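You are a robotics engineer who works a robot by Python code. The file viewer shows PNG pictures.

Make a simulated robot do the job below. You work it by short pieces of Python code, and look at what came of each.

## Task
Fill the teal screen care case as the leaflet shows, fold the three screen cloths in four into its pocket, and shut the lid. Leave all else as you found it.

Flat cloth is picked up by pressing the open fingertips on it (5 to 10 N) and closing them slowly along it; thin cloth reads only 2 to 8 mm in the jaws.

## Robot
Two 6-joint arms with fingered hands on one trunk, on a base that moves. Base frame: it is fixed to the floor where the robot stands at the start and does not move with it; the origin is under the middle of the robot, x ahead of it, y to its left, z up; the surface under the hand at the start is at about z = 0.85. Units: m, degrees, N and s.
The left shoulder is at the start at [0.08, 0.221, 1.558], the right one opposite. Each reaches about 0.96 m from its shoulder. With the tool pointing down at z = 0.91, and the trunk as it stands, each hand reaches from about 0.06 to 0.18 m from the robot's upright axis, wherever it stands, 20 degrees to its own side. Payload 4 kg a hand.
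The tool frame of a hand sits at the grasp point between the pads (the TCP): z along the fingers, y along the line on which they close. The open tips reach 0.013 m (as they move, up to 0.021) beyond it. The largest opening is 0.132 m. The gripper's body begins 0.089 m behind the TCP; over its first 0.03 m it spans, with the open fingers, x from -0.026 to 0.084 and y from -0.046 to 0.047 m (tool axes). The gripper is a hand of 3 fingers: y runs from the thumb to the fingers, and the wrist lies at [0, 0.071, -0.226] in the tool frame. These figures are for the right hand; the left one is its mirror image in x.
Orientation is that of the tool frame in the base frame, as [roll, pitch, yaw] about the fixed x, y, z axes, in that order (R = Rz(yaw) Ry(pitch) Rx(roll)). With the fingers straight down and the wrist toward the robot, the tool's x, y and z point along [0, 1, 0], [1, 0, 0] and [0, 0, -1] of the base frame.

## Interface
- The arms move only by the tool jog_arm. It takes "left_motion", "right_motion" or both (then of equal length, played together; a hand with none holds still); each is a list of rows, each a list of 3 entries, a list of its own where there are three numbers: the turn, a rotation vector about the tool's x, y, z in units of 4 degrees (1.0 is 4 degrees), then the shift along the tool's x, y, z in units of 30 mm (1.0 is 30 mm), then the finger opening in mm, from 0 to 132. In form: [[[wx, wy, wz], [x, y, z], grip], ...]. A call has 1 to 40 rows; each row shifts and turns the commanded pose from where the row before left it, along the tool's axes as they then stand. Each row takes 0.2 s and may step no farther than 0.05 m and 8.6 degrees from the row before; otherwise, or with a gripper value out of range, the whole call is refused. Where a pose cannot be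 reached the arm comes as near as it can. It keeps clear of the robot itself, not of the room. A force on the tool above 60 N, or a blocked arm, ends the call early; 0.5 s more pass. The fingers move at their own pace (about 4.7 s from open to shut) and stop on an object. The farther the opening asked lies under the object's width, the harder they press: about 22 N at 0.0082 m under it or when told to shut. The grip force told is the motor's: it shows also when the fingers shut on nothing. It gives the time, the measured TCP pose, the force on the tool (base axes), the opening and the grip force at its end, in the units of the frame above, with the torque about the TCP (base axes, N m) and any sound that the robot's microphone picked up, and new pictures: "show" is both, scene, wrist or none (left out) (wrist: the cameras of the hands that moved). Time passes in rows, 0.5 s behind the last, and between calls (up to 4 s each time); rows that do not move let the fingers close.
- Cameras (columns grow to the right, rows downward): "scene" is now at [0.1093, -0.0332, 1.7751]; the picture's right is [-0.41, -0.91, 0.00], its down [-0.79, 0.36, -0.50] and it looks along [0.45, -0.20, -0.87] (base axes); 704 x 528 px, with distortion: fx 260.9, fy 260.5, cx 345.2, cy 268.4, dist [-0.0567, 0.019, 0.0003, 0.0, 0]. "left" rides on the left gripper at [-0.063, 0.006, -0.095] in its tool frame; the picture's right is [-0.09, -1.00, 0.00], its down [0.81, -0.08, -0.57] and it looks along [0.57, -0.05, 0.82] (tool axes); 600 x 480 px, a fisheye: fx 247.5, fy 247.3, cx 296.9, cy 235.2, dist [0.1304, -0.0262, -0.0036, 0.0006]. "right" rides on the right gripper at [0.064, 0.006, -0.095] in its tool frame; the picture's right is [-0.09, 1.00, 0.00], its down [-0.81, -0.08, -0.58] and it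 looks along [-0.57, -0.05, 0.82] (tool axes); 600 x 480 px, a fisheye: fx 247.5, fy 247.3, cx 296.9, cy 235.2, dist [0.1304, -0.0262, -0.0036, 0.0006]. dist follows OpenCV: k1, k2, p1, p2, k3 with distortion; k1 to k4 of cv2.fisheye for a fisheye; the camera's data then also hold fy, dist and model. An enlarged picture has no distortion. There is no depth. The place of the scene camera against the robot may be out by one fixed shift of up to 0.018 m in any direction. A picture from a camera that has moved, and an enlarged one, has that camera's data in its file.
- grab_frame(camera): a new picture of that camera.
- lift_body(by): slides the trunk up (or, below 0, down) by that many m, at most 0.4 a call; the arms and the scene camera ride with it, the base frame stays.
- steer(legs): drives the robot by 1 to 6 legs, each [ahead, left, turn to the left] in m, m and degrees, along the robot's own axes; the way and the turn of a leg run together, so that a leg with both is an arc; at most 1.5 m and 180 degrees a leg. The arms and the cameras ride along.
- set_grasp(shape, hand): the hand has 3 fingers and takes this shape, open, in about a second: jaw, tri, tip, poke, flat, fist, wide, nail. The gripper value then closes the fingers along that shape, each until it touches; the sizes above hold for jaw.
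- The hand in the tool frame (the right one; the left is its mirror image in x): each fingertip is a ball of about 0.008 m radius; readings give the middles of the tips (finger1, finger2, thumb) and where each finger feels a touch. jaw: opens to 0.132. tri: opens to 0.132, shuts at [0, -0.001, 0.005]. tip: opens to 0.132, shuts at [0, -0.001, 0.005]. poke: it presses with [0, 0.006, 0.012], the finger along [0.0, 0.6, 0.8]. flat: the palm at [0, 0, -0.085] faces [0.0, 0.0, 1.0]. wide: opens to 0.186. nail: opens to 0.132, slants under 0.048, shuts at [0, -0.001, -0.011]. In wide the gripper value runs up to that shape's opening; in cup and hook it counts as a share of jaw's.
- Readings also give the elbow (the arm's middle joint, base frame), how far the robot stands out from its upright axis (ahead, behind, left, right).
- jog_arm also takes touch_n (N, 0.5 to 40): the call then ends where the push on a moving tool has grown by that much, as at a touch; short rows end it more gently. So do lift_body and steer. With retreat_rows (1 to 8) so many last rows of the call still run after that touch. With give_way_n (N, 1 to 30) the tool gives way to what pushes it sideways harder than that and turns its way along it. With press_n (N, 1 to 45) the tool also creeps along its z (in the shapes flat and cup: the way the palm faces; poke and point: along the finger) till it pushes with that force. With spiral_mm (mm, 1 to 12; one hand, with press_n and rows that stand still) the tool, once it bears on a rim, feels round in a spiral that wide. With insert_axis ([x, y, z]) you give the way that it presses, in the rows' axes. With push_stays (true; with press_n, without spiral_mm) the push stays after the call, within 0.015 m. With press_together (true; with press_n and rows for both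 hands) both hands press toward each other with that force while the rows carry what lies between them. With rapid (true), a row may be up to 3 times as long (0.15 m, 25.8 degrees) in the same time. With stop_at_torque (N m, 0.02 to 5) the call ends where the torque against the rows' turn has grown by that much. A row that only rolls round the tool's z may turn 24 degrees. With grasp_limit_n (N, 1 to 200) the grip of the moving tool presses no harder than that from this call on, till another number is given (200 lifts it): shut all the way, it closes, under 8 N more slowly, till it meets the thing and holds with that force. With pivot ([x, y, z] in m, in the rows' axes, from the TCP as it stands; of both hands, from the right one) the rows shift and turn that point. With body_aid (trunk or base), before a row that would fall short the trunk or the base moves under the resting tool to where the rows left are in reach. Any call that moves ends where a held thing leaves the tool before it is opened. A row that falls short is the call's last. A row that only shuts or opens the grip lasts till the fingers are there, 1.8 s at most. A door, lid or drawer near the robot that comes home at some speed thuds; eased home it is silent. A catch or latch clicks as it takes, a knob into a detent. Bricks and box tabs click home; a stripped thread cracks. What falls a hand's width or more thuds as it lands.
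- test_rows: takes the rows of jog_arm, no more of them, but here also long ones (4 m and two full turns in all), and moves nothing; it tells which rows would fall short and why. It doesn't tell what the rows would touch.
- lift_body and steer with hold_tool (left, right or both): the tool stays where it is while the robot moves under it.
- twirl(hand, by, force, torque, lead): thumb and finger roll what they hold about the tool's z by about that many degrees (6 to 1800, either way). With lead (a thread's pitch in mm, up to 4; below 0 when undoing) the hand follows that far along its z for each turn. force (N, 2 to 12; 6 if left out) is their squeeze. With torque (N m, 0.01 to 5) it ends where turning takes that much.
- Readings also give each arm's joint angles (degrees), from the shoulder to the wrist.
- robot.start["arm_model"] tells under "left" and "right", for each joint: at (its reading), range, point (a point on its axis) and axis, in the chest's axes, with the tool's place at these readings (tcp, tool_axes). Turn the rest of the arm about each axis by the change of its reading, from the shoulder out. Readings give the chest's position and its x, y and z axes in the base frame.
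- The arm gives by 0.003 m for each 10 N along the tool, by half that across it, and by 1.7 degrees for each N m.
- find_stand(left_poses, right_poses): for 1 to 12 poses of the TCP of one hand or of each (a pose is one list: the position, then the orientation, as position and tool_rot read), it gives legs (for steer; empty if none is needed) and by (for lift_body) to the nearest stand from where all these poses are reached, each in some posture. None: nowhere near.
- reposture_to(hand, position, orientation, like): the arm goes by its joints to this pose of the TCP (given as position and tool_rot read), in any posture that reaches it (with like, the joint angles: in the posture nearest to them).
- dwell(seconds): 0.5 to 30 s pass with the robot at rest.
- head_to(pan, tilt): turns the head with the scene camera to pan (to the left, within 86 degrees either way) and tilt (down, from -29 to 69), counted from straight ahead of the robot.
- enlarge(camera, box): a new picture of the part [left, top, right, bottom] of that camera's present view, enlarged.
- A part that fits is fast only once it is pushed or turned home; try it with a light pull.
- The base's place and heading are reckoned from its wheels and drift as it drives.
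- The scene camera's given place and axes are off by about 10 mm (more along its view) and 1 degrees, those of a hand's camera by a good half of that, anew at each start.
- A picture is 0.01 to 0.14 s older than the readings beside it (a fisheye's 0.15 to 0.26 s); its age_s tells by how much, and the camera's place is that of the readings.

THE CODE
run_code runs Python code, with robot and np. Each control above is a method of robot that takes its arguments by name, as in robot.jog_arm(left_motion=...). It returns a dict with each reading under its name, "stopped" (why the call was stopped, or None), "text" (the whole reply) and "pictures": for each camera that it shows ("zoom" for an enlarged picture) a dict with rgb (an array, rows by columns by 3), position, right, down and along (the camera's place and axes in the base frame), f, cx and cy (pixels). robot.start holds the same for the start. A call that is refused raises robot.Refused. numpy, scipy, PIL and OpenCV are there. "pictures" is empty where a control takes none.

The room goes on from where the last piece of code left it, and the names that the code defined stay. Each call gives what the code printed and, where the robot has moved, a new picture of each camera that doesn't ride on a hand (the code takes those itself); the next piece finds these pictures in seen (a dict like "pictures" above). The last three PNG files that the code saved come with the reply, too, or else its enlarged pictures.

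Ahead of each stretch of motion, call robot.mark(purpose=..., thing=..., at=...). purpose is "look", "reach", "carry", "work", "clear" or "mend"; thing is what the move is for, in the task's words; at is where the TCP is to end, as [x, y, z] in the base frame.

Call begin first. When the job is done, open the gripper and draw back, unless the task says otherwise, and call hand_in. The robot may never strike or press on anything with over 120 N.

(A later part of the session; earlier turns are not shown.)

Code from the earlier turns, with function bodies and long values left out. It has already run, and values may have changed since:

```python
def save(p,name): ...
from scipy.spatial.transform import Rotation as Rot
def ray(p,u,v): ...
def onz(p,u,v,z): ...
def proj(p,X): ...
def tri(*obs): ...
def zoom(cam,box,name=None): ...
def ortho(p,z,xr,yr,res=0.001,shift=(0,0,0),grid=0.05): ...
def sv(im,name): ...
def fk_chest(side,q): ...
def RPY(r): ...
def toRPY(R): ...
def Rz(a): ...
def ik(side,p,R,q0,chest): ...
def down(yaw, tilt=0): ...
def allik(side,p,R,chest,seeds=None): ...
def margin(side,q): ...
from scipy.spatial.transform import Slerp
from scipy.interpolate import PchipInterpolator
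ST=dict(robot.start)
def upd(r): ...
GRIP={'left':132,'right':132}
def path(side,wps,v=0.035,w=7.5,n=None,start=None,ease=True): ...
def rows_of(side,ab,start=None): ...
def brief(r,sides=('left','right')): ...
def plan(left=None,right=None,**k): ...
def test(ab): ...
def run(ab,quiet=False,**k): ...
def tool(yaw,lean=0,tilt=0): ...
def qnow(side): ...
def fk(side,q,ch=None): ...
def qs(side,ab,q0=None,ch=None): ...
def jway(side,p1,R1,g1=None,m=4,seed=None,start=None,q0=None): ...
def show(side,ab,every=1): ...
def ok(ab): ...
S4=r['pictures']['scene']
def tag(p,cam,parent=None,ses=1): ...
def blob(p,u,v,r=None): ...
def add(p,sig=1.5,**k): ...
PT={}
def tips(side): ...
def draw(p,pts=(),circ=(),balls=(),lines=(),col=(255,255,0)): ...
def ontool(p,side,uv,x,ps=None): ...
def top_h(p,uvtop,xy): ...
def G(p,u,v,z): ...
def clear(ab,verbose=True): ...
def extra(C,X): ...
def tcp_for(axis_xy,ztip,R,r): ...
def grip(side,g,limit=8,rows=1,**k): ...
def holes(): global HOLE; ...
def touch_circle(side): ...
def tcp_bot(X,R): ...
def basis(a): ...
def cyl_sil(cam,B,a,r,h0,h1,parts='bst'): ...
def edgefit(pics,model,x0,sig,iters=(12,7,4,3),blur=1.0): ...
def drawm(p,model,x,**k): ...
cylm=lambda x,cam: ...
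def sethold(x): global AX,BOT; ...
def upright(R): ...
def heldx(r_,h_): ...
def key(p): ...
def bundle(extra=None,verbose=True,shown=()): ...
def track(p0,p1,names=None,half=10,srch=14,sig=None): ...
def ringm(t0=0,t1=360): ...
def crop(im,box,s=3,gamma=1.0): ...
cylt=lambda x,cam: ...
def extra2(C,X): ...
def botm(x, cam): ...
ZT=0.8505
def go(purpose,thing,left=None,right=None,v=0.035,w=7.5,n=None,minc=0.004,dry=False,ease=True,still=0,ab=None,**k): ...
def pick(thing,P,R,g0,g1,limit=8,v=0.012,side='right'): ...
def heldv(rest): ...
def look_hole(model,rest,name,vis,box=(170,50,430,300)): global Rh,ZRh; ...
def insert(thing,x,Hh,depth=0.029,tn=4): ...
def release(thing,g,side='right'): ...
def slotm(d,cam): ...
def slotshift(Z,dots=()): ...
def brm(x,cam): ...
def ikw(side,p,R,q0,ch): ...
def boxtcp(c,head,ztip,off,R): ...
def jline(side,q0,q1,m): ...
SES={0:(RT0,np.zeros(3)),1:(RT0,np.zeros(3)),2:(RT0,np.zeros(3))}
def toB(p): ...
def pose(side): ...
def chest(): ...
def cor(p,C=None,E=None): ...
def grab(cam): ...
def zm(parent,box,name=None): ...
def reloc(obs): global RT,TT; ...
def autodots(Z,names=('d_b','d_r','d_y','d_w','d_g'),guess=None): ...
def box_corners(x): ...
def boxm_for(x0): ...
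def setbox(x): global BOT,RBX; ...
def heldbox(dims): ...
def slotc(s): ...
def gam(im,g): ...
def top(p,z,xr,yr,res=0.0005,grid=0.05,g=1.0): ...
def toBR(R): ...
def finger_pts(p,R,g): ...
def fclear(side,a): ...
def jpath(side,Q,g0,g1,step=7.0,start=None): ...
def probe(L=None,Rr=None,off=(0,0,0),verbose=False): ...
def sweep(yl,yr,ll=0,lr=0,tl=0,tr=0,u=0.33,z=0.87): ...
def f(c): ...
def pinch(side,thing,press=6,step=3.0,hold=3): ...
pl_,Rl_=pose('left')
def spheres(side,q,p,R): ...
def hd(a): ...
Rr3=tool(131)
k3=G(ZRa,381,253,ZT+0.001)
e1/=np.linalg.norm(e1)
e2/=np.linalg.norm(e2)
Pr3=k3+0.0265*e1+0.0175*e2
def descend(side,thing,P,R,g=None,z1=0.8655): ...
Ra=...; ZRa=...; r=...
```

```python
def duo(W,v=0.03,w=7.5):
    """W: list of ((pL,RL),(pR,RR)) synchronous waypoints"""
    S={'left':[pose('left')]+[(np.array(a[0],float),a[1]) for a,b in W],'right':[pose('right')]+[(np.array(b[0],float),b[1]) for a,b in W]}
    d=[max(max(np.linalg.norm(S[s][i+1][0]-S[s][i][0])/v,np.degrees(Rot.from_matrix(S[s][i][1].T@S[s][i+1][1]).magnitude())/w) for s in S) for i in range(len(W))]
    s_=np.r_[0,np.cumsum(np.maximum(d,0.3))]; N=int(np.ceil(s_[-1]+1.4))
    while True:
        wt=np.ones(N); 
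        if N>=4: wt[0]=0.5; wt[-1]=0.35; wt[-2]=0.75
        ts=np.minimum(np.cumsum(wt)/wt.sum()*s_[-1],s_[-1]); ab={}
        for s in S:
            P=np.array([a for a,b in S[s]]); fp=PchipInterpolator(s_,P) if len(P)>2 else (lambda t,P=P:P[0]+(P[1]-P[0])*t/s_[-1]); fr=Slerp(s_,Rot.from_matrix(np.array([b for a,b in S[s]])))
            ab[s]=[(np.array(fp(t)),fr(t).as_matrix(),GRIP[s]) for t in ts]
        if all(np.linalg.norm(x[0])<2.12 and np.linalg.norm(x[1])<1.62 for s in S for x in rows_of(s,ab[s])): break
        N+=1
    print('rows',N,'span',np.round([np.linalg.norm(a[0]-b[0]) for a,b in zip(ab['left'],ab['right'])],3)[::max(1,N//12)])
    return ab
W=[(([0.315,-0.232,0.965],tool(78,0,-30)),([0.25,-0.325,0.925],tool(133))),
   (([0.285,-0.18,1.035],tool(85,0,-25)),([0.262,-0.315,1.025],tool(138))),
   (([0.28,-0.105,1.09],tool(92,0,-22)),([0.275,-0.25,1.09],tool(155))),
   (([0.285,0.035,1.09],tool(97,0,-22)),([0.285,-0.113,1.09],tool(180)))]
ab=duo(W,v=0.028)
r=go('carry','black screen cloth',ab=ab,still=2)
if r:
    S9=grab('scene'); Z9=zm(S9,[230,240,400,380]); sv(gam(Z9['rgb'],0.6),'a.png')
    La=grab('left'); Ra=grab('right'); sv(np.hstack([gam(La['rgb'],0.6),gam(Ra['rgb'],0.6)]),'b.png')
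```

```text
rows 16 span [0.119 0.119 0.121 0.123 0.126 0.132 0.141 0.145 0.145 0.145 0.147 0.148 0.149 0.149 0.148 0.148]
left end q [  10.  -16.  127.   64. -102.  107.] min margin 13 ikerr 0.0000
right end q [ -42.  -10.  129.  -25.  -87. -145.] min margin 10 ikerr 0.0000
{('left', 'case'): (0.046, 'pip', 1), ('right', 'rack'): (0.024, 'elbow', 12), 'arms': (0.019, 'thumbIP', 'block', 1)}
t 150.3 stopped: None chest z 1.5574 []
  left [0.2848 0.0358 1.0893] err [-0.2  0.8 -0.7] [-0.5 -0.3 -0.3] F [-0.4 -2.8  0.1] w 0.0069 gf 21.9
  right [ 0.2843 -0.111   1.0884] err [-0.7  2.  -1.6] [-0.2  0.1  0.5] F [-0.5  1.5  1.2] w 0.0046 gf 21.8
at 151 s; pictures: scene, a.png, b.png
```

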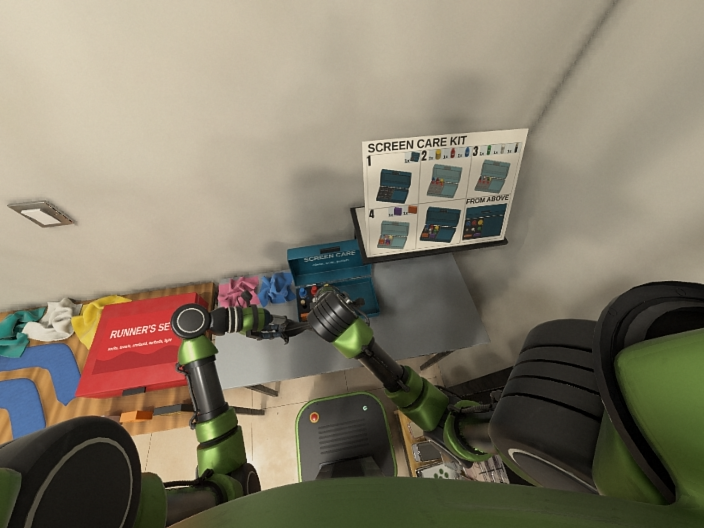

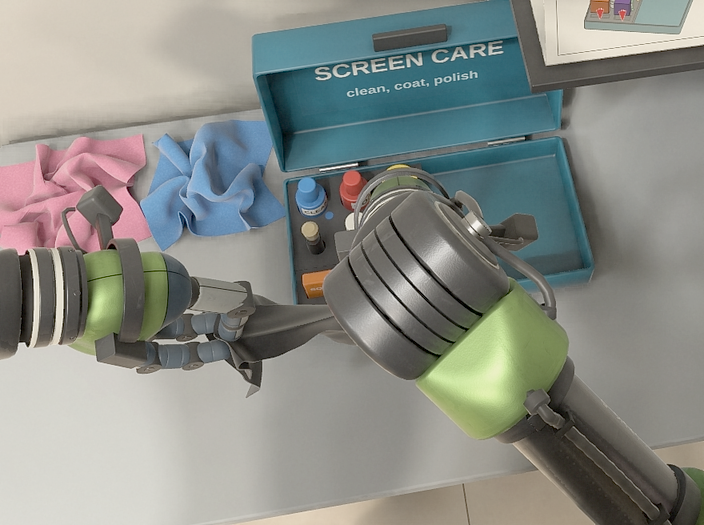

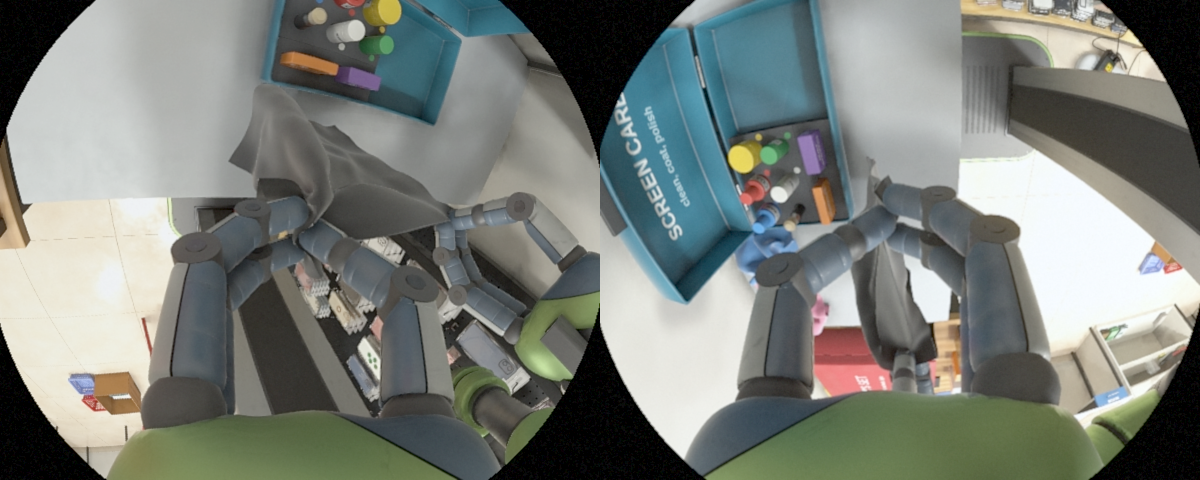

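```python
ZL1_=zm(La,[210,60,470,290]); sv(gam(ZL1_['rgb'],0.6),'a.png')
ZR1_=zm(Ra,[200,130,400,390]); sv(gam(ZR1_['rgb'],0.6),'b.png')
Z9b=zm(S9,[262,300,322,350]); sv(gam(Z9b['rgb'],0.6),'c.png')
```

```text
at 153 s; pictures: a.png, b.png, c.png
```

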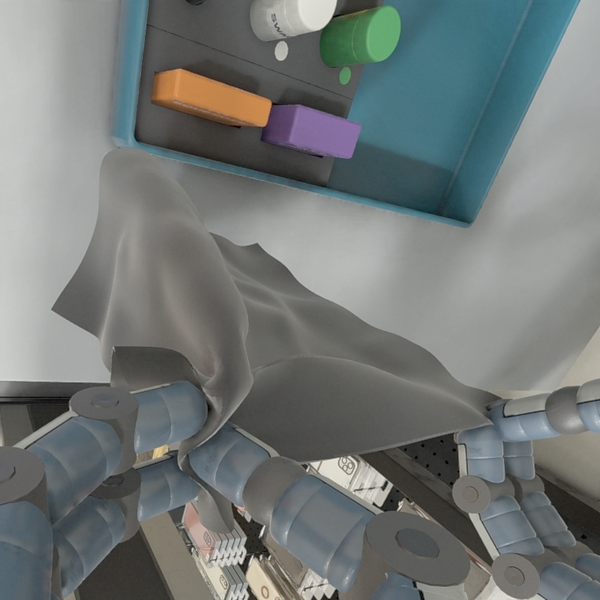

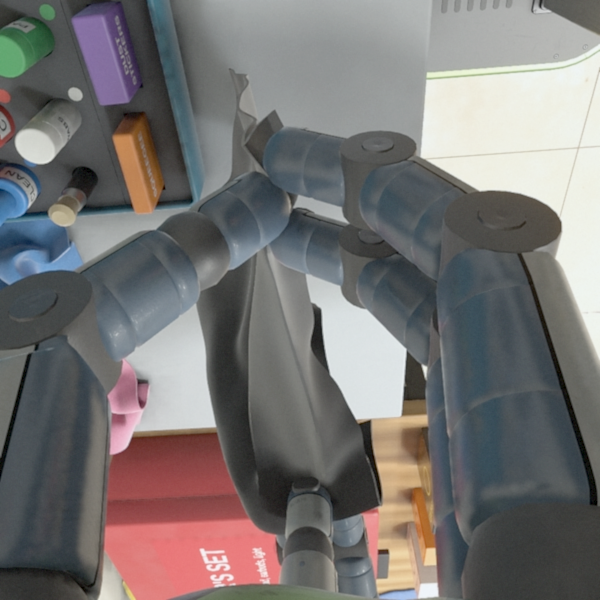

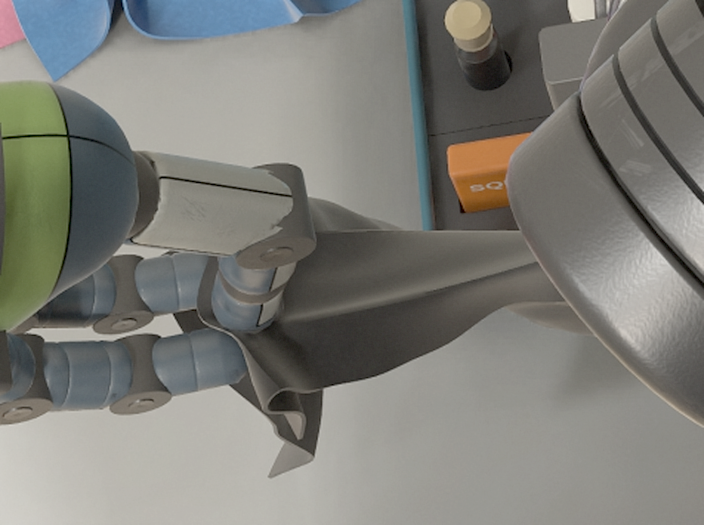

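```python
legs=[G(S4,296,392,0),G(S4,282,411,0),G(S4,282,405,0)]; print(legs,'base front',G(S4,345,396,0.28),G(S4,305,406,0.28),G(S4,297,430,0.28))
```

```text
[array([0.229 , 0.2786, 0.    ]), array([0.1337, 0.3709, 0.    ]), array([0.1672, 0.3694, 0.    ])] base front [ 0.1404 -0.0203  0.28  ] [0.1244 0.1925 0.28  ] [0.0213 0.2413 0.28  ]
at 153 s; pictures: none, as the robot has not moved
```

```python
robot.mark(purpose='carry',thing='black screen cloth',at=toB([0.285,0.08,1.09]))
r=upd(robot.steer(legs=[[0,0.19,0]])); brief(r); print(chest()[0],pose('right')[0],pose('left')[0])
CUR=3; SES[3]=SES[2]
S10=grab('scene'); Z10=zm(S10,[350,235,470,325],'a.png'); Z10b=zm(S10,[260,255,400,400],'b.png')
```

```text
t 155.1 stopped: None chest z 1.5574
  left [0.3203, 0.1599, 1.0892] [-157.5, 0.2, 174.7] F [-0.5, -2.0, 1.2] w 0.0069 gf 21.8 q [10.6, -16.2, 0.0, 126.8, 64.8, -102.2, 106.8]
  right [0.2893, 0.0164, 1.0876] [179.8, -0.2, -101.6] F [-0.1, 1.8, 0.8] w 0.0046 gf 22.0 q [-42.5, -10.6, 0.0, 129.5, -25.3, -87.2, -144.5]
[-0.0744  0.113   1.5574] [0.286  0.0822 1.0876] [0.2865 0.229  1.0892]
at 155 s; pictures: scene, a.png, b.png
```

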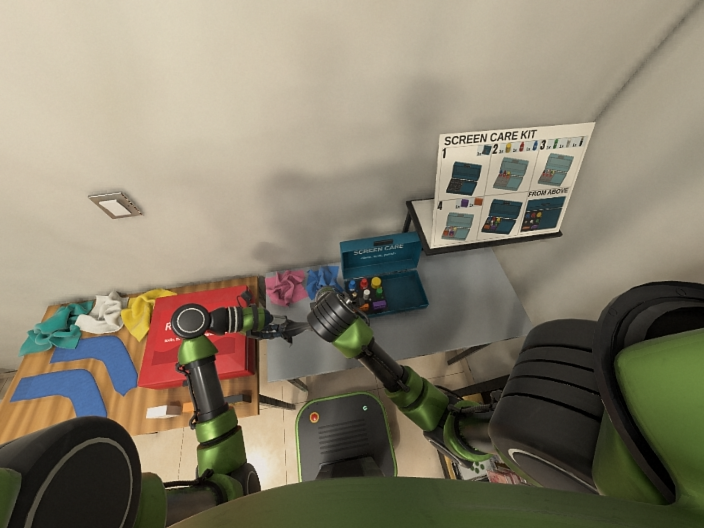

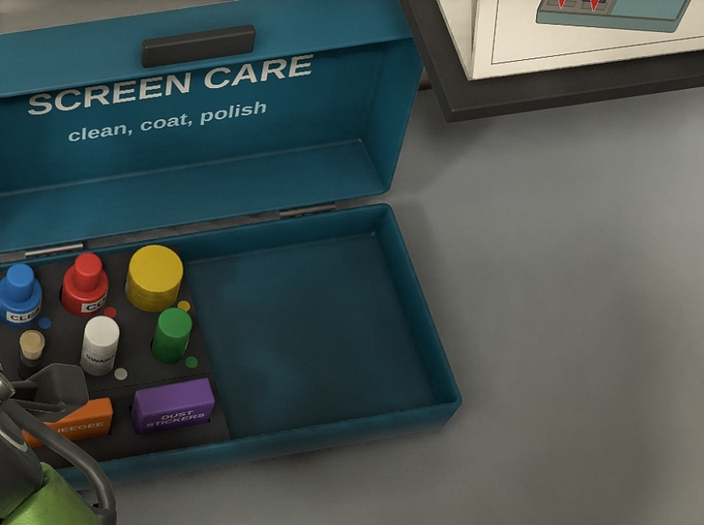

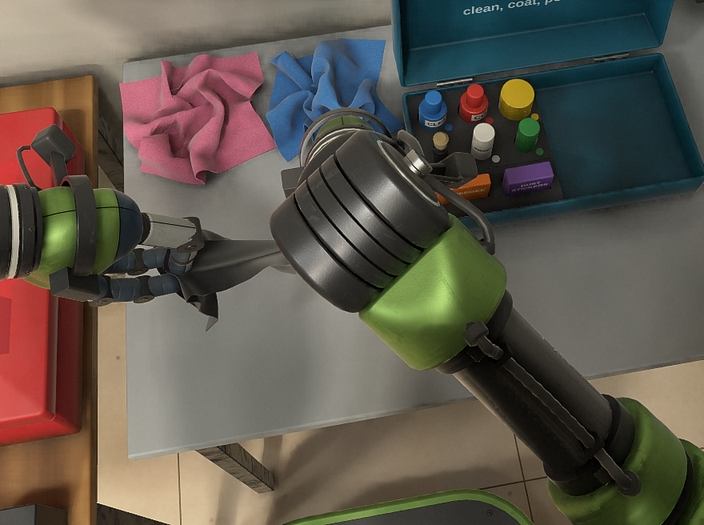

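```python
PT['pinkA']=np.array([0.592,0.320,ZT]); 
ob=autodots(Z10,names=('d_b','d_w','d_g'),guess=[(45,323),(121,373),(191,362)])+[(Z10,'h2a',(279,216),1.5),(Z10,'h2b',(335,207),1.5),(Z10,'h1b',(84,247),1.5),(Z10,'Ecare',(313,54),1.5),(Z10b,'tfl',(128,457),2)]
reloc(ob); print(pose('right')[0],pose('left')[0])
(pl_,Rl_),(pr_,Rr_)=pose('left'),pose('right'); vL,vR=pl_[1]-0.001,pr_[1]+0.001
def both(u,z,RL,RR,dv=0): return (([u,vL+dv,z],RL),([u,vR+dv,z],RR))
W=[both(0.20,1.08,tool(100,0,-22),tool(180)),both(0.165,1.03,tool(100,0,-20),tool(180)),both(0.165,0.965,tool(100,0,-18),tool(180)),both(0.22,0.91,tool(97,0,-15),tool(180)),both(0.30,0.885,tool(95,0,-12),tool(180)),both(0.405,0.882,tool(95,0,-12),tool(180))]
ab=duo(W,v=0.02); clear(ab); print(ok(ab))
```

```text
reloc [-0.0016 -0.0058  0.0098] [('d_b', [0.1, -0.7]), ('d_w', [0.0, 0.0]), ('d_g', [-0.2, 0.5]), ('h2a', [-0.8, -0.8]), ('h2b', [2.2, 1.5]), ('h1b', [-0.6, -2.2]), ('Ecare', [-0.2, 0.4]), ('tfl', [5.1, 4.6])]
[0.2835 0.0791 1.0876] [0.2826 0.2259 1.0892]
rows 26 span [0.146 0.145 0.145 0.145 0.145 0.145 0.145 0.145 0.145 0.145 0.145 0.145 0.145]
left end q [  2.   4.  75.  53. -81.  84.] min margin 12 ikerr 0.0000
right end q [ -30.    2.   81.  -25.  -50. -139.] min margin 12 ikerr 0.0000
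{('left', 'redbox'): (0.049, 'fB', 22)}
left hand would fall short: row 7, 8 (row 7: the arm would meet the robot's body; short by 0.022 m and 1.0 degrees; another posture of the arm reaches the last pose; with body_aid the robot looks for a place from which the rows are in reach)
left fingertips at the last pose, as now bent (base frame): [[0.452, 0.135, 0.878], [0.428, 0.137, 0.878], [0.438, 0.125, 0.882]]
right fingertips at the last pose, as now bent (base frame): [[0.399, -0.021, 0.879], [0.407, 0.002, 0.879], [0.414, -0.012, 0.881]]
False
at 157 s; pictures: scene
```

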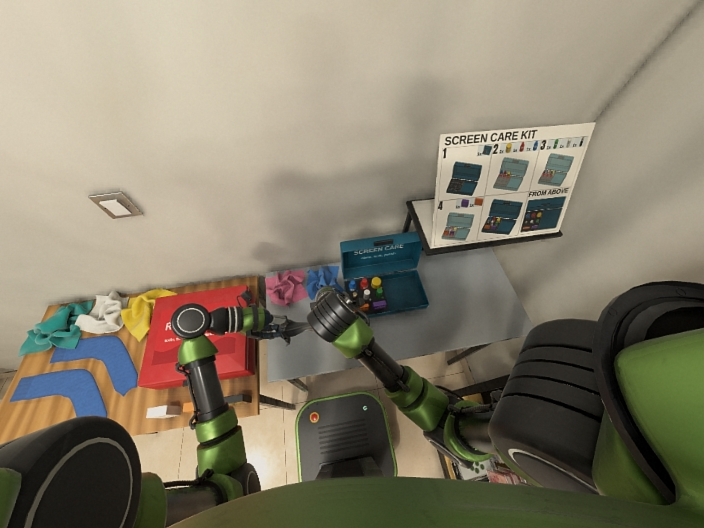

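```python
for tl,un in((-14,0.17),(-10,0.17),(-10,0.18),(-5,0.175)):
    W=[both(0.21,1.075,tool(100,0,-18),tool(180)),both(un,1.02,tool(102,0,tl),tool(180)),both(un,0.965,tool(100,0,tl),tool(180)),both(0.225,0.91,tool(97,0,-10),tool(180)),both(0.30,0.885,tool(95,0,-10),tool(180)),both(0.405,0.882,tool(95,0,-10),tool(180))]
    ab=duo(W,v=0.02)
    if ok(ab): print(tl,un); break
r=go('work','black screen cloth',ab=ab,still=2)
if r:
    S11=grab('scene'); Z11=zm(S11,[255,280,375,390]); sv(gam(Z11['rgb'],0.6),'a.png')
    La=grab('left'); Ra=grab('right'); sv(np.hstack([gam(La['rgb'],0.6),gam(Ra['rgb'],0.6)]),'b.png')
```

```text
rows 25 span [0.146 0.145 0.145 0.145 0.145 0.145 0.145 0.145 0.145 0.145 0.145 0.145 0.145]
-14 0.17
left end q [  1.   4.  76.  51. -81.  85.] min margin 12 ikerr 0.0000
right end q [ -30.    2.   81.  -25.  -50. -139.] min margin 13 ikerr 0.0000
{}
t 163.0 stopped: None chest z 1.5574 []
  left [0.4049 0.2233 0.882 ] err [-0.1 -1.7  0. ] [-0.1 -0.1 -0.2] F [-0.7 -1.4  0.5] w 0.0069 gf 22.5
  right [0.405  0.0793 0.8823] err [-0.  -0.9  0.3] [-0.2  0.1 -0. ] F [-0.7  2.   0.8] w 0.0046 gf 22.1
at 163 s; pictures: scene, a.png, b.png
```

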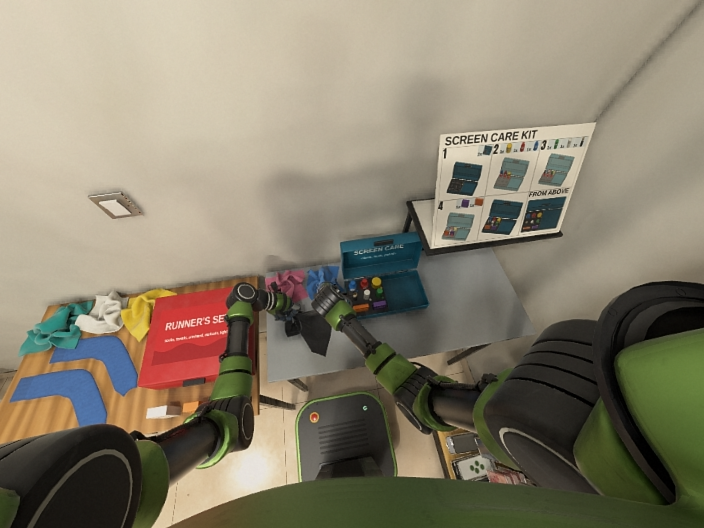

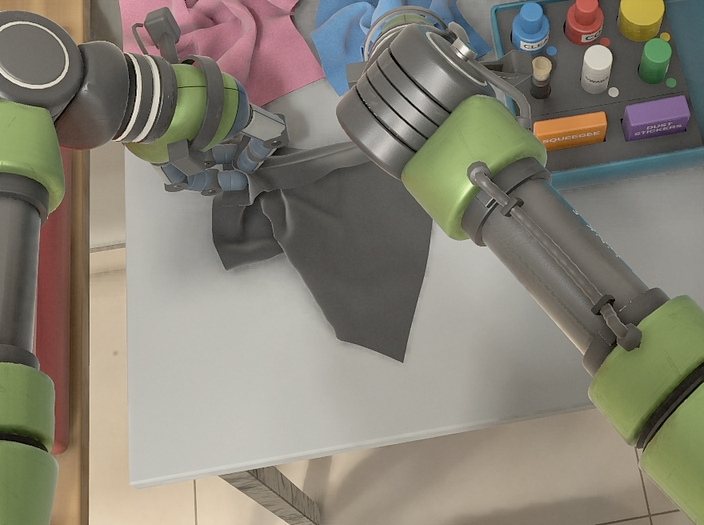

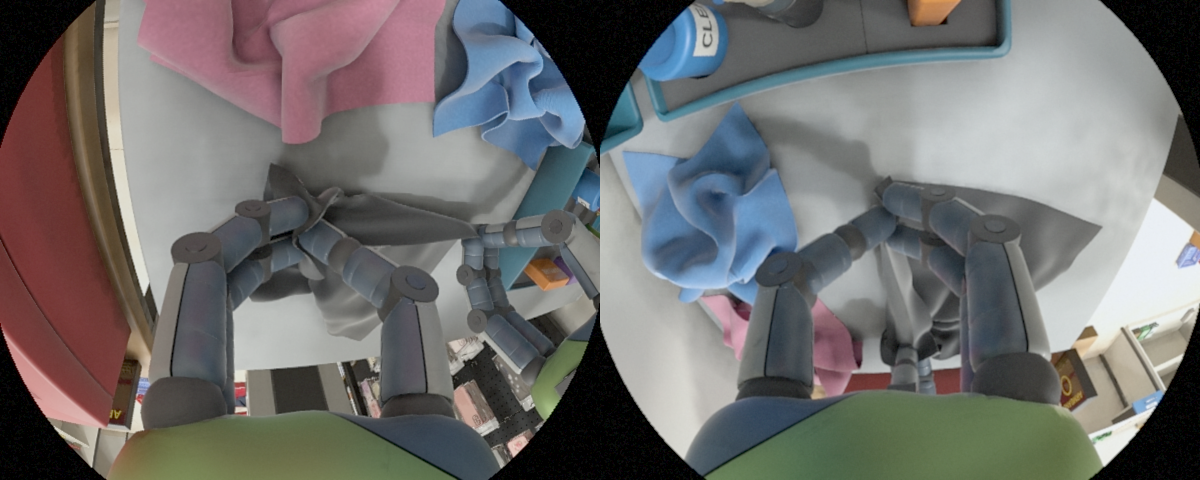

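```python
Z11b=zm(S11,[275,300,340,362]); sv(gam(Z11b['rgb'],0.5),'a.png'); sv(top(Z11,ZT+0.002,(0.17,0.47),(0.0,0.33),0.0004,g=0.5),'b.png')
ZL1_=zm(La,[220,140,440,350]); ZR1_=zm(Ra,[250,150,520,400]); sv(np.hstack([gam(ZL1_['rgb'],0.5),gam(ZR1_['rgb'],0.5)]),'c.png')
```

```text
at 163 s; pictures: a.png, b.png, c.png
```

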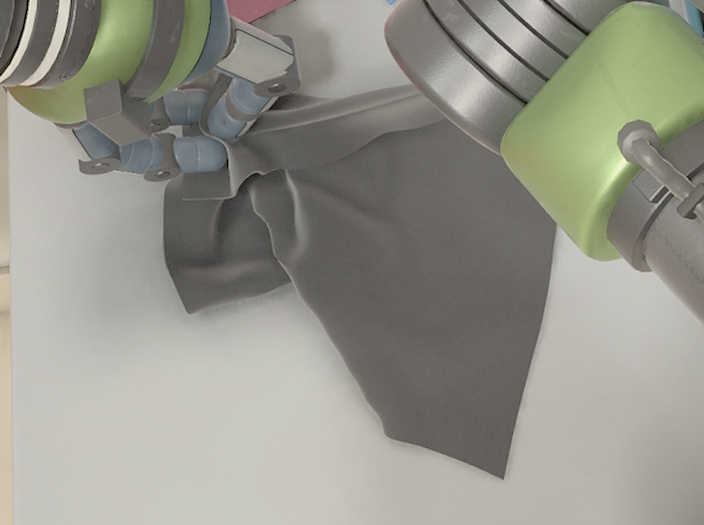

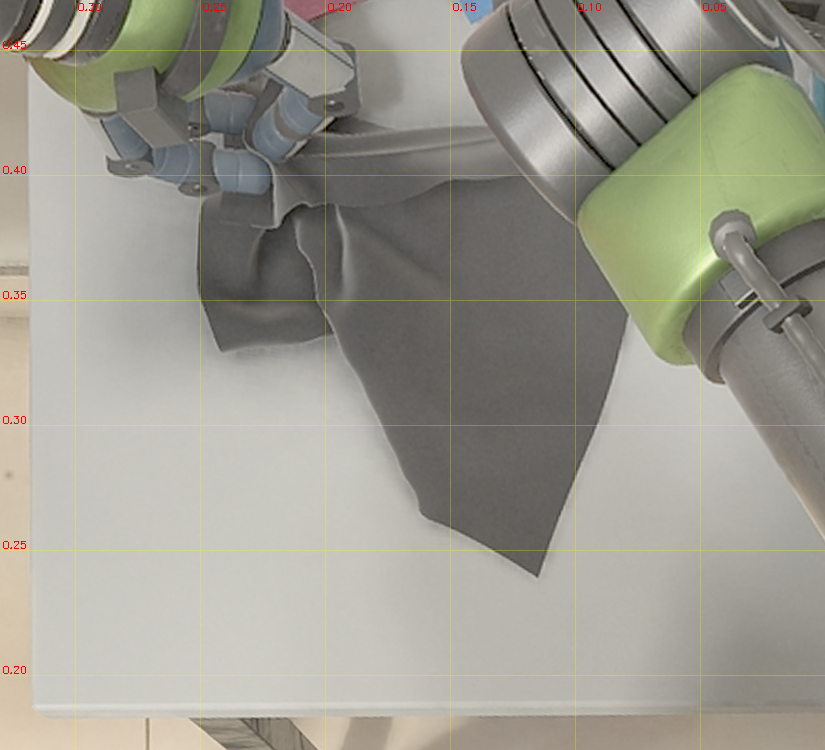

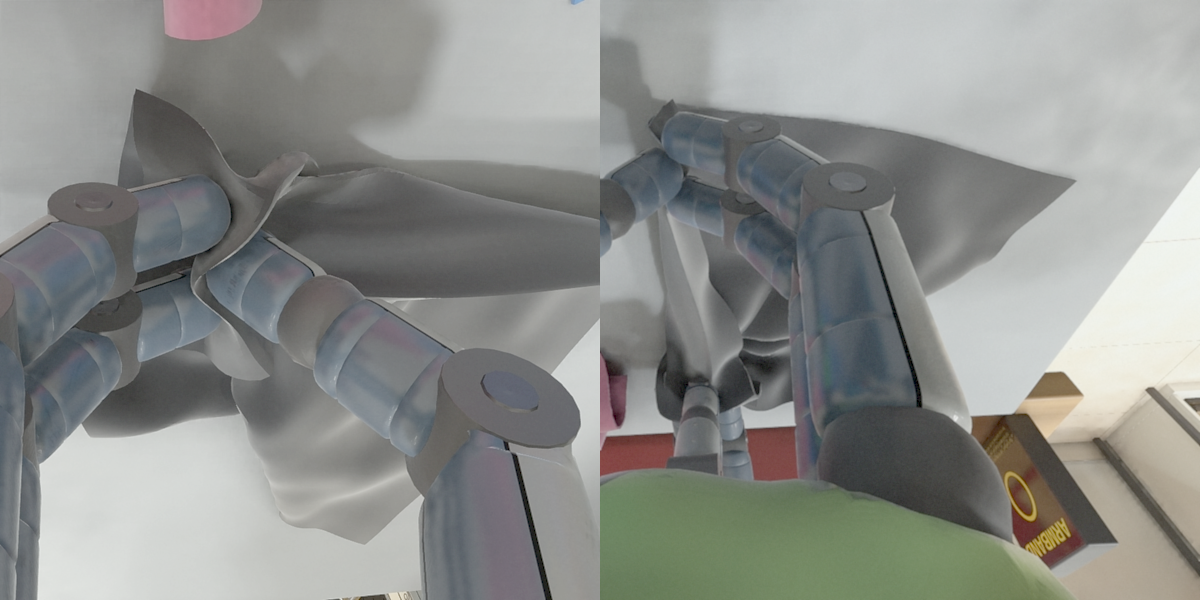

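```python
def corner_tcp(K,a1,a2,yaw,g=25,m=0.005):
    """corner K, edge headings a1,a2; TCP so that all tips lie m inside both edges"""
    R=tool(yaw); h=g/2000+0.008; C=[R@np.array(c) for c in([0.012,h,0],[-0.012,h,0],[0,-h,0])]
    e1,e2=hd(a1),hd(a2); n1=e2-(e2@e1)*e1; n1/=np.linalg.norm(n1); n2=e1-(e1@e2)*e2; n2/=np.linalg.norm(n2)
    d1=m-min(c@n1 for c in C); d2=m-min(c@n2 for c in C)
    xy=np.linalg.solve(np.array([n1[:2],n2[:2]]),[d1,d2]); print('pinch %.3f from edge 1, %.3f from edge 2'%(d1,d2))
    return np.r_[np.array(K[:2])+xy,0.864]
(pl_,Rl_),(pr_,Rr_)=pose('left'),pose('right')
robot.mark(purpose='mend',thing='black screen cloth (bunched at the left hand)',at=toB(pr_+[0,0,-0.008]))
ab={'left':[(pl_+[0,0,-0.006],Rl_,0),(pl_+[0,0,-0.008],Rl_,25)],'right':[(pr_+[0,0,-0.006],Rr_,0),(pr_+[0,0,-0.008],Rr_,25)]}
for s in ab: ab[s]+=[ab[s][-1]]*3
r=run(ab,quiet=True)
PL=corner_tcp([0.33,0.242],-82,8,143); PR=corner_tcp([0.24,0.115],62,-17,170); print(PL,PR)
W=[((pl_+[0,0.002,0.035],tool(100,0,-8)),(pr_+[0,0,0.035],Rr_)),((PL+[0,0.015,0.05],tool(143)),(PR+[0,-0.01,0.05],tool(170)))]
r=go('mend','black screen cloth (take its near corners)',ab=duo(W,v=0.03),still=2)
S11=grab('scene'); Z11=zm(S11,[255,280,375,390]); sv(top(Z11,ZT+0.002,(0.17,0.47),(0.0,0.33),0.0004,g=0.5),'a.png')
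La=grab('left'); Ra=grab('right'); ZL1_=zm(La,[160,60,440,330]); ZR1_=zm(Ra,[160,60,440,330]); sv(np.hstack([gam(ZL1_['rgb'],0.5),gam(ZR1_['rgb'],0.5)]),'b.png')
```

```text
pinch 0.028 from edge 1, 0.028 from edge 2
pinch 0.028 from edge 1, 0.019 from edge 2
[0.3616 0.2182 0.864 ] [0.2768 0.1241 0.864 ]
rows 9 span [0.146 0.146 0.145 0.144 0.141 0.14  0.141 0.144 0.146]
left end q [ -9. -11. 100.  22. -55. 145.] min margin 27 ikerr 0.0000
right end q [ -50.   -9.   99.  -36.  -71. -114.] min margin 30 ikerr 0.0000
{'arms': (0.033, 'block', 'block', 7)}
t 166.6 stopped: None chest z 1.5574 []
  left [0.3621 0.2329 0.9142] err [ 0.5 -0.3  0.2] [ 0.1 -0.1  0.3] F [ 0.4 -0.   0.5] w 0.0248 gf 0.2
  right [0.2774 0.1139 0.914 ] err [ 0.6 -0.1  0. ] [ 0.1 -0.1  0.2] F [-0.  -0.7  1. ] w 0.0244 gf 0.0
at 167 s; pictures: scene, a.png, b.png
```

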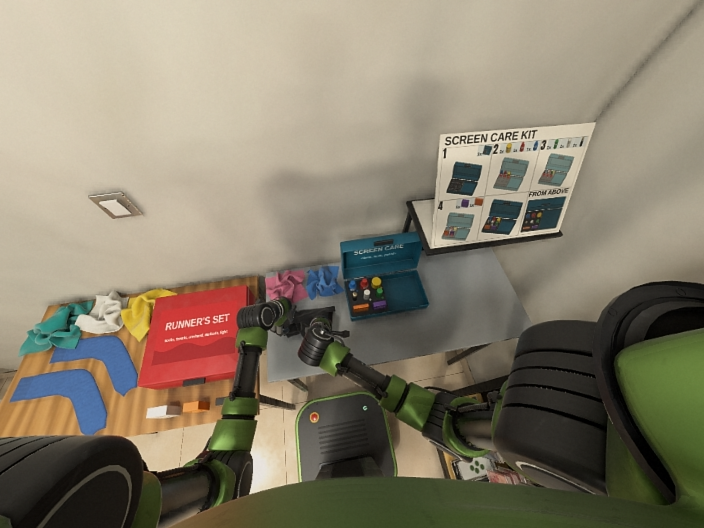

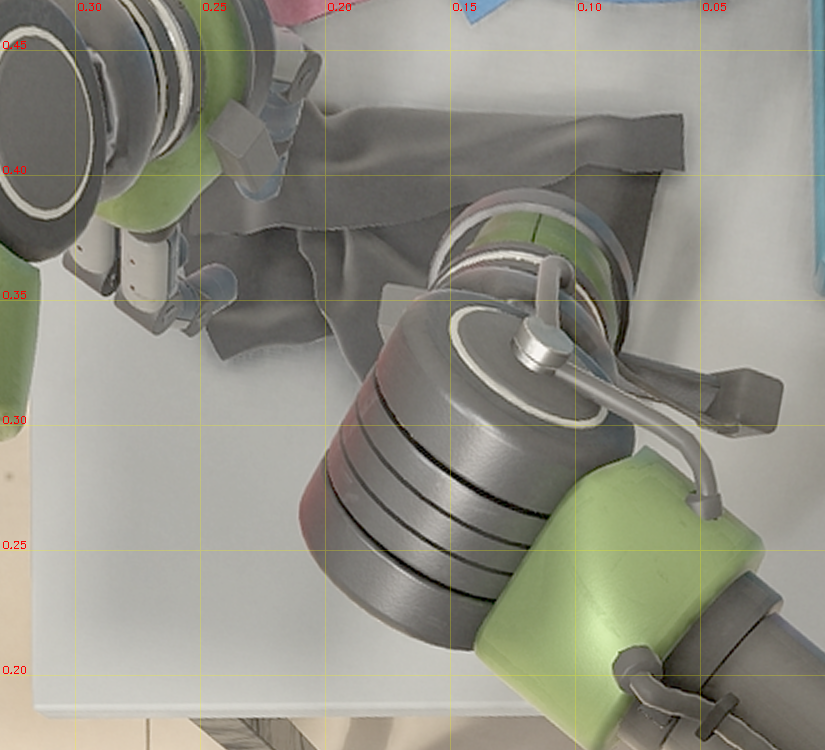

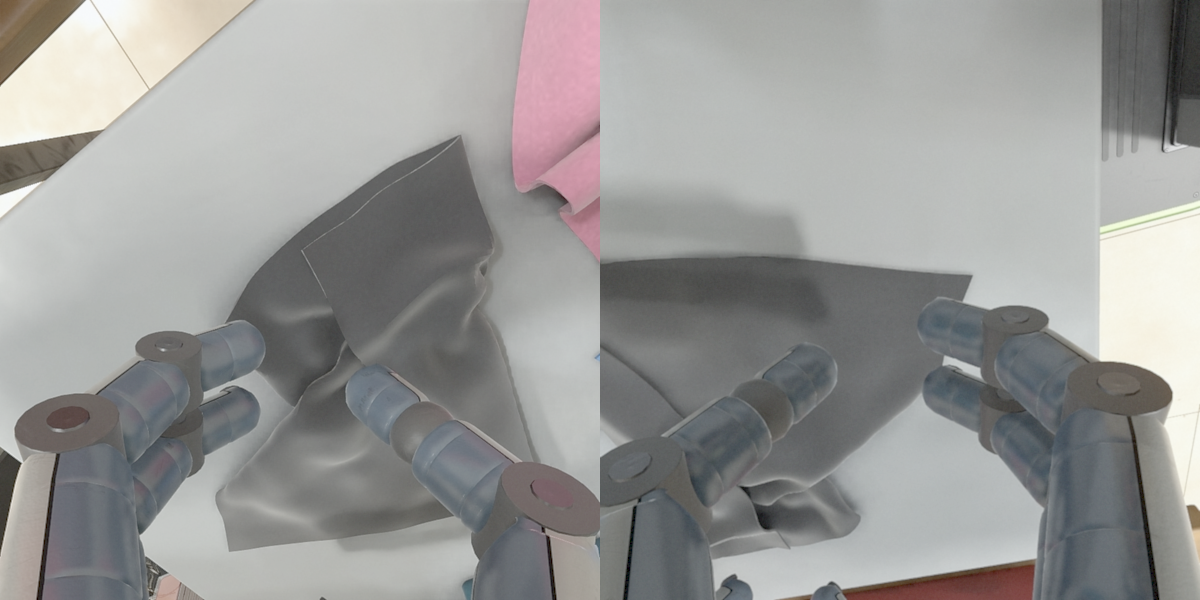

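```python
def corner_from(Z,c,a,b,z=None):
    z=z or ZT+0.001; K=G(Z,*c,z); e1=G(Z,*a,z)-K; e2=G(Z,*b,z)-K
    h=[float(np.degrees(np.arctan2(e[1],e[0]))) for e in(e1,e2)]; print('corner',K,np.round(h,1)); return K,h[0],h[1]
K,a1,a2=corner_from(ZR1_,(372,275),(345,352),(220,261))
PR=corner_tcp(K,a1,a2,168,g=24.4,m=0.004); print(PR)
sv(gam(draw(ZR1_,circ=[(np.r_[(PR+tool(168)@np.array(c))[:2],ZT],0.004) for c in ST['right_fingertips']]),0.5),'a.png')
```

```text
corner [0.2403 0.1166 0.8515] [ 61.6 -20.6]
pinch 0.027 from edge 1, 0.019 from edge 2
[0.2747 0.1239 0.864 ]
at 167 s; pictures: a.png
```

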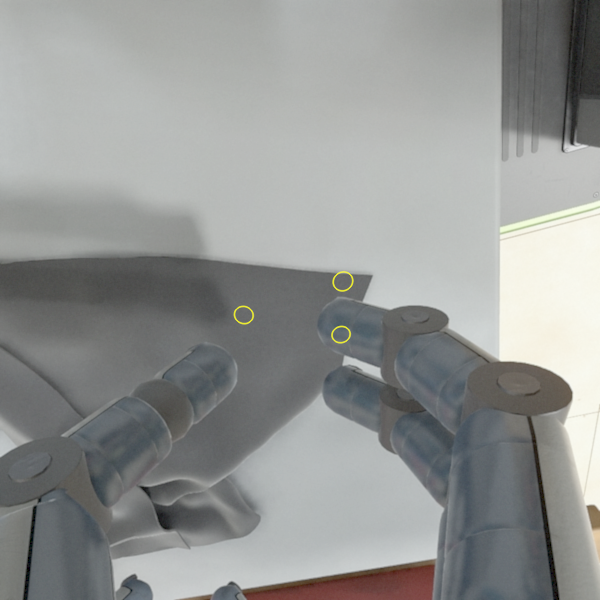

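```python
r=descend('right','black screen cloth',PR,tool(168))
r=pinch('right','black screen cloth',step=4,hold=2)
if ST['right_grip_width']>0.002:
    (pl_,Rl_),(pr_,Rr_)=pose('left'),pose('right')
    W=[((pl_+[-0.01,0.02,0.025],tool(140,5)),(pr_+[0.003,-0.003,0.06],tool(172))),(([0.30,0.27,0.985],tool(130,10,-20)),([0.305,0.10,1.06],tool(182))),(([0.29,0.28,1.0],tool(125,10,-30)),([0.31,0.095,1.165],tool(188)))]
    r=go('work','black screen cloth',ab=duo(W,v=0.028),still=3)
    S12=grab('scene'); Z12=zm(S12,[255,270,375,380]); sv(gam(Z12['rgb'],0.55),'a.png')
    La=grab('left'); Ra=grab('right'); sv(np.hstack([gam(La['rgb'],0.6),gam(Ra['rgb'],0.6)]),'b.png')
```

```text
right end q [ -51.   -6.   88.  -39.  -66. -105.] min margin 45 ikerr 0.0000
{('right', 'table'): (0.046, 'thumbIP', 9)}
t 168.8 stopped: None chest z 1.5574 []
  right [0.2738 0.1244 0.8658] err [-0.8  0.5  0.3] [0.  0.1 0.1] F [ 0.  -0.5  1.3] w 0.0244 gf 0.1
pinch t 172.4 None [0.2743 0.1248 0.8629] w 0.0043 gf 21.5 F [-0.5 -0.2  5.9] tips [[0.0115, 0.0049, 0.0031], [-0.0116, 0.0057, 0.0031], [-0.0007, -0.0029, 0.0002]] touch None
rows 13 span [0.149 0.151 0.152 0.153 0.155 0.162 0.172 0.184 0.198 0.213 0.229 0.242 0.249]
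left end q [ 28. -21. 111.  70. -87. 102.] min margin 28 ikerr 0.0000
right end q [ -40.    0.  133.  -20.  -98. -157.] min margin 14 ikerr 0.0000
{}
t 174.2 stopped: stopped in row 7 (right hand): the held thing left the tool; the commanded pose is now the measured one chest z 1.5574 []
  left [0.3151 0.2645 0.9725] err [ 25.1 -15.5 -27.5] [13.9  9.6  6. ] F [0.3 0.1 0.5] w 0.0248 gf 0.0
  right [0.296  0.1058 1.0118] err [ -14.    10.8 -153.2] [ 0.2  0.2 -9.8] F [-0.2 -0.2  1.1] w 0.0 gf 5.9
at 174 s; pictures: scene, a.png, b.png
```

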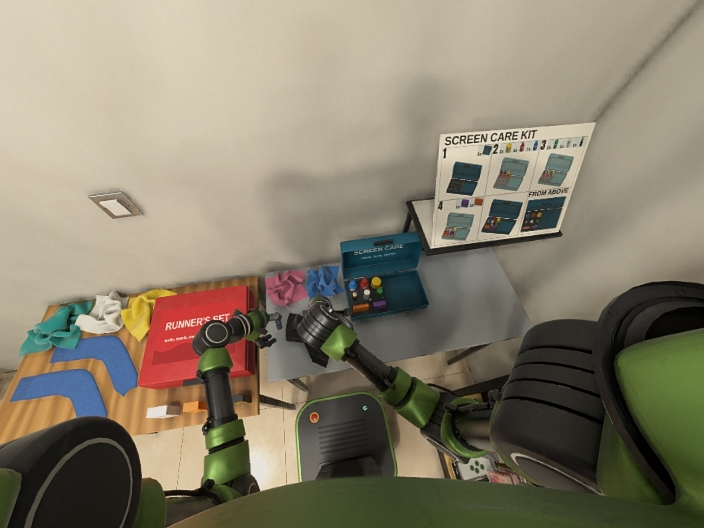

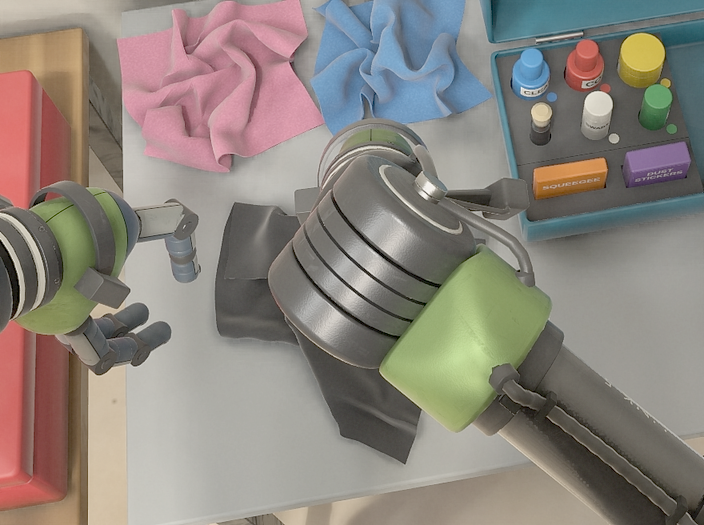

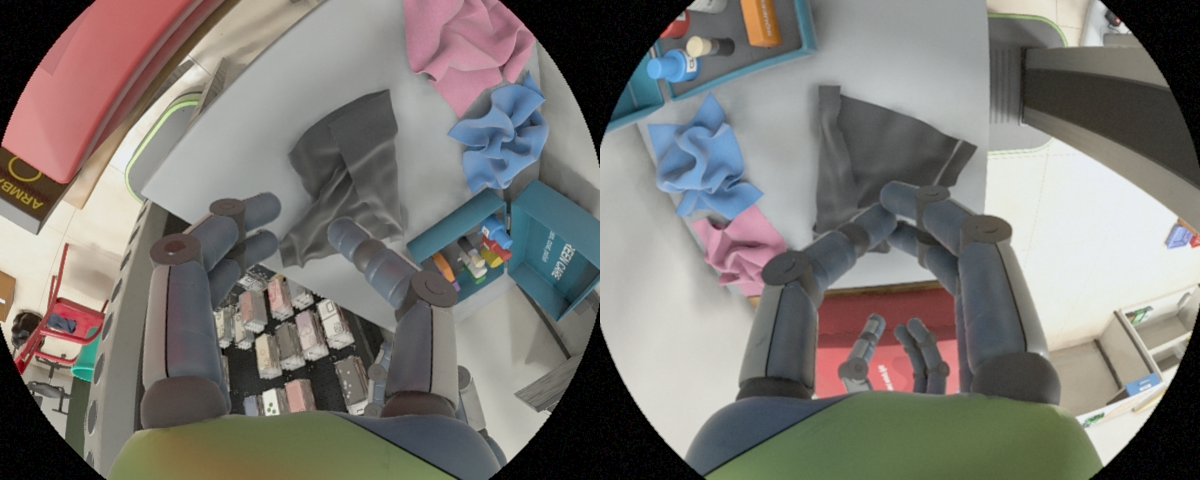

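```python
r=upd(robot.dwell(seconds=0.5)); print(ST['right_fingertips'],ST['right_grip_width'])
Ra=grab('right'); La=grab('left'); S12=grab('scene')
ZR1_=zm(Ra,[200,70,400,270]); ZL1_=zm(La,[250,70,430,290]); Z12=zm(S12,[275,300,345,380])
sv(np.hstack([top(ZR1_,ZT+0.002,(0.17,0.45),(0.03,0.30),0.0005,g=0.5),top(ZL1_,ZT+0.002,(0.17,0.45),(0.03,0.30),0.0005,g=0.5)]),'a.png'); sv(top(Z12,ZT+0.002,(0.17,0.45),(0.03,0.30),0.0005,g=0.5),'b.png')
```

```text
[[0.0122, 0.0037, 0.0045], [-0.0117, 0.0033, 0.0054], [-0.0001, -0.005, 0.0037]] 0.0
at 175 s; pictures: scene, a.png, b.png
```

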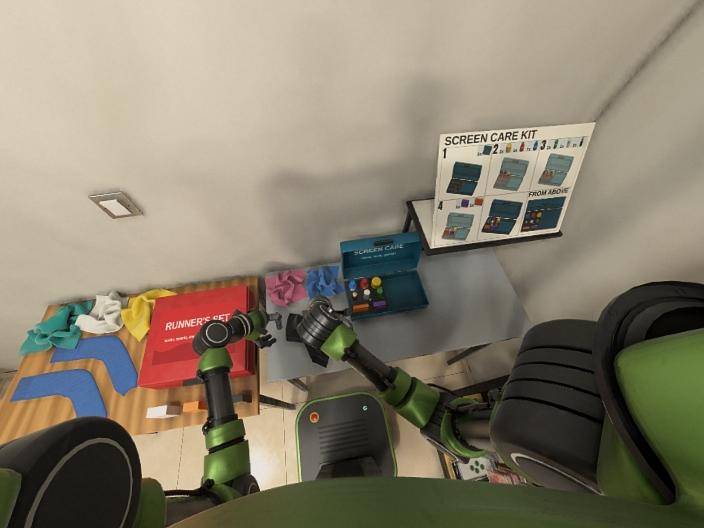

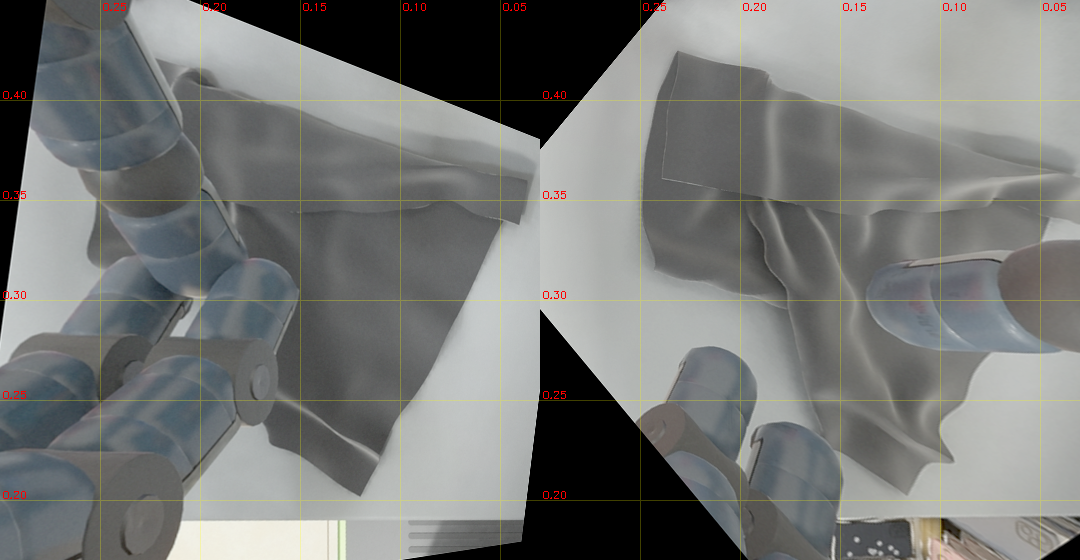

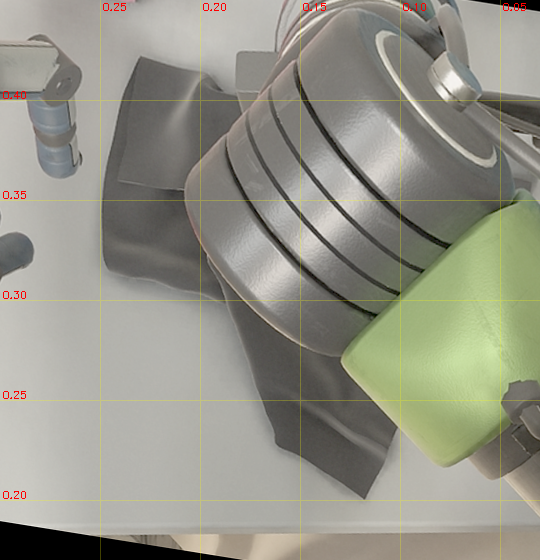

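```python
K=np.array([0.2015,0.119]); PR=corner_tcp(K,58,-25,160,g=32,m=0.004); print(PR)
(pl_,Rl_),(pr_,Rr_)=pose('left'),pose('right')
ab=plan(right=[(PR+[0.008,0,0.06],tool(163),32),(PR+[0,0,0.022],tool(160),32)],v=0.02); ab['right']=[(a,b,32) for a,b,g in ab['right']]
r=go('mend','black screen cloth (slipped, pinch again)',ab=ab,still=2)
Ra=grab('right'); ZR1_=zm(Ra,[170,80,430,320])
sv(gam(draw(ZR1_,circ=[(np.r_[c[:2],ZT],0.004) for c in tips('right')]),0.5),'a.png'); print(ST['right_fingertips'])
```

```text
pinch 0.030 from edge 1, 0.018 from edge 2
[0.2385 0.1217 0.864 ]
right end q [-57.  -9.  94. -40. -77. -97.] min margin 33 ikerr 0.0000
{}
t 179.4 stopped: None chest z 1.5574 []
  right [0.2385 0.1212 0.8862] err [-0.  -0.4  0.2] [-0.   0.2  0.3] F [-0.  -0.4  1.3] w 0.0314 gf 0.0
[[0.0121, 0.0244, 0.0064], [-0.0122, 0.0243, 0.0048], [0.0004, -0.0249, 0.0044]]
at 179 s; pictures: scene, a.png
```

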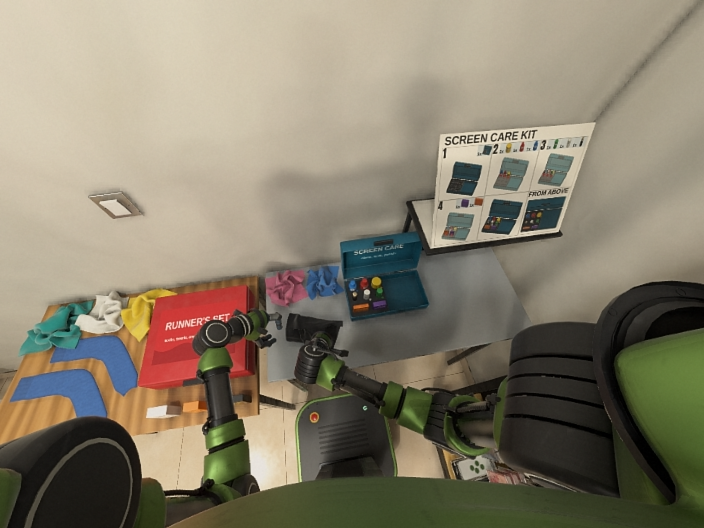

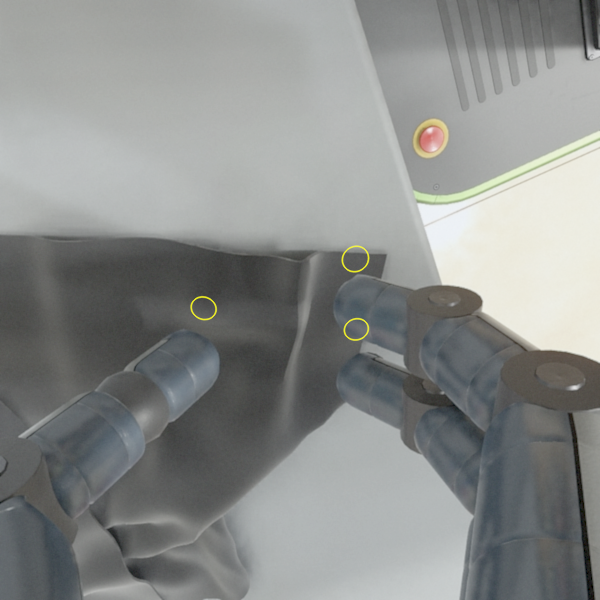

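```python
PR2=PR-0.003*tool(160)[:,0]
r=descend('right','black screen cloth',PR2,tool(160))
r=pinch('right','black screen cloth',press=7,step=3.5,hold=2)
Ra=grab('right'); ZR1_=zm(Ra,[220,140,380,300]); sv(gam(ZR1_['rgb'],0.5),'a.png')
```

```text
right end q [-57.  -8.  89. -40. -75. -94.] min margin 38 ikerr 0.0000
{('right', 'table'): (0.046, 'thumbIP', 4)}
t 181.3 stopped: None chest z 1.5574 []
  right [0.2395 0.1238 0.8656] err [ 0.  -0.6  0.1] [-0.2 -0.2 -0.2] F [-0.3  0.1  2.1] w 0.0317 gf 0.1
pinch t 186.2 None [0.2397 0.1243 0.8622] w 0.0066 gf 22.2 F [-1.3 -0.5  7.3] tips [[0.0118, 0.0065, 0.0033], [-0.0117, 0.0054, 0.0023], [0.0, -0.0052, 0.0011]] touch None
at 186 s; pictures: scene, a.png
```

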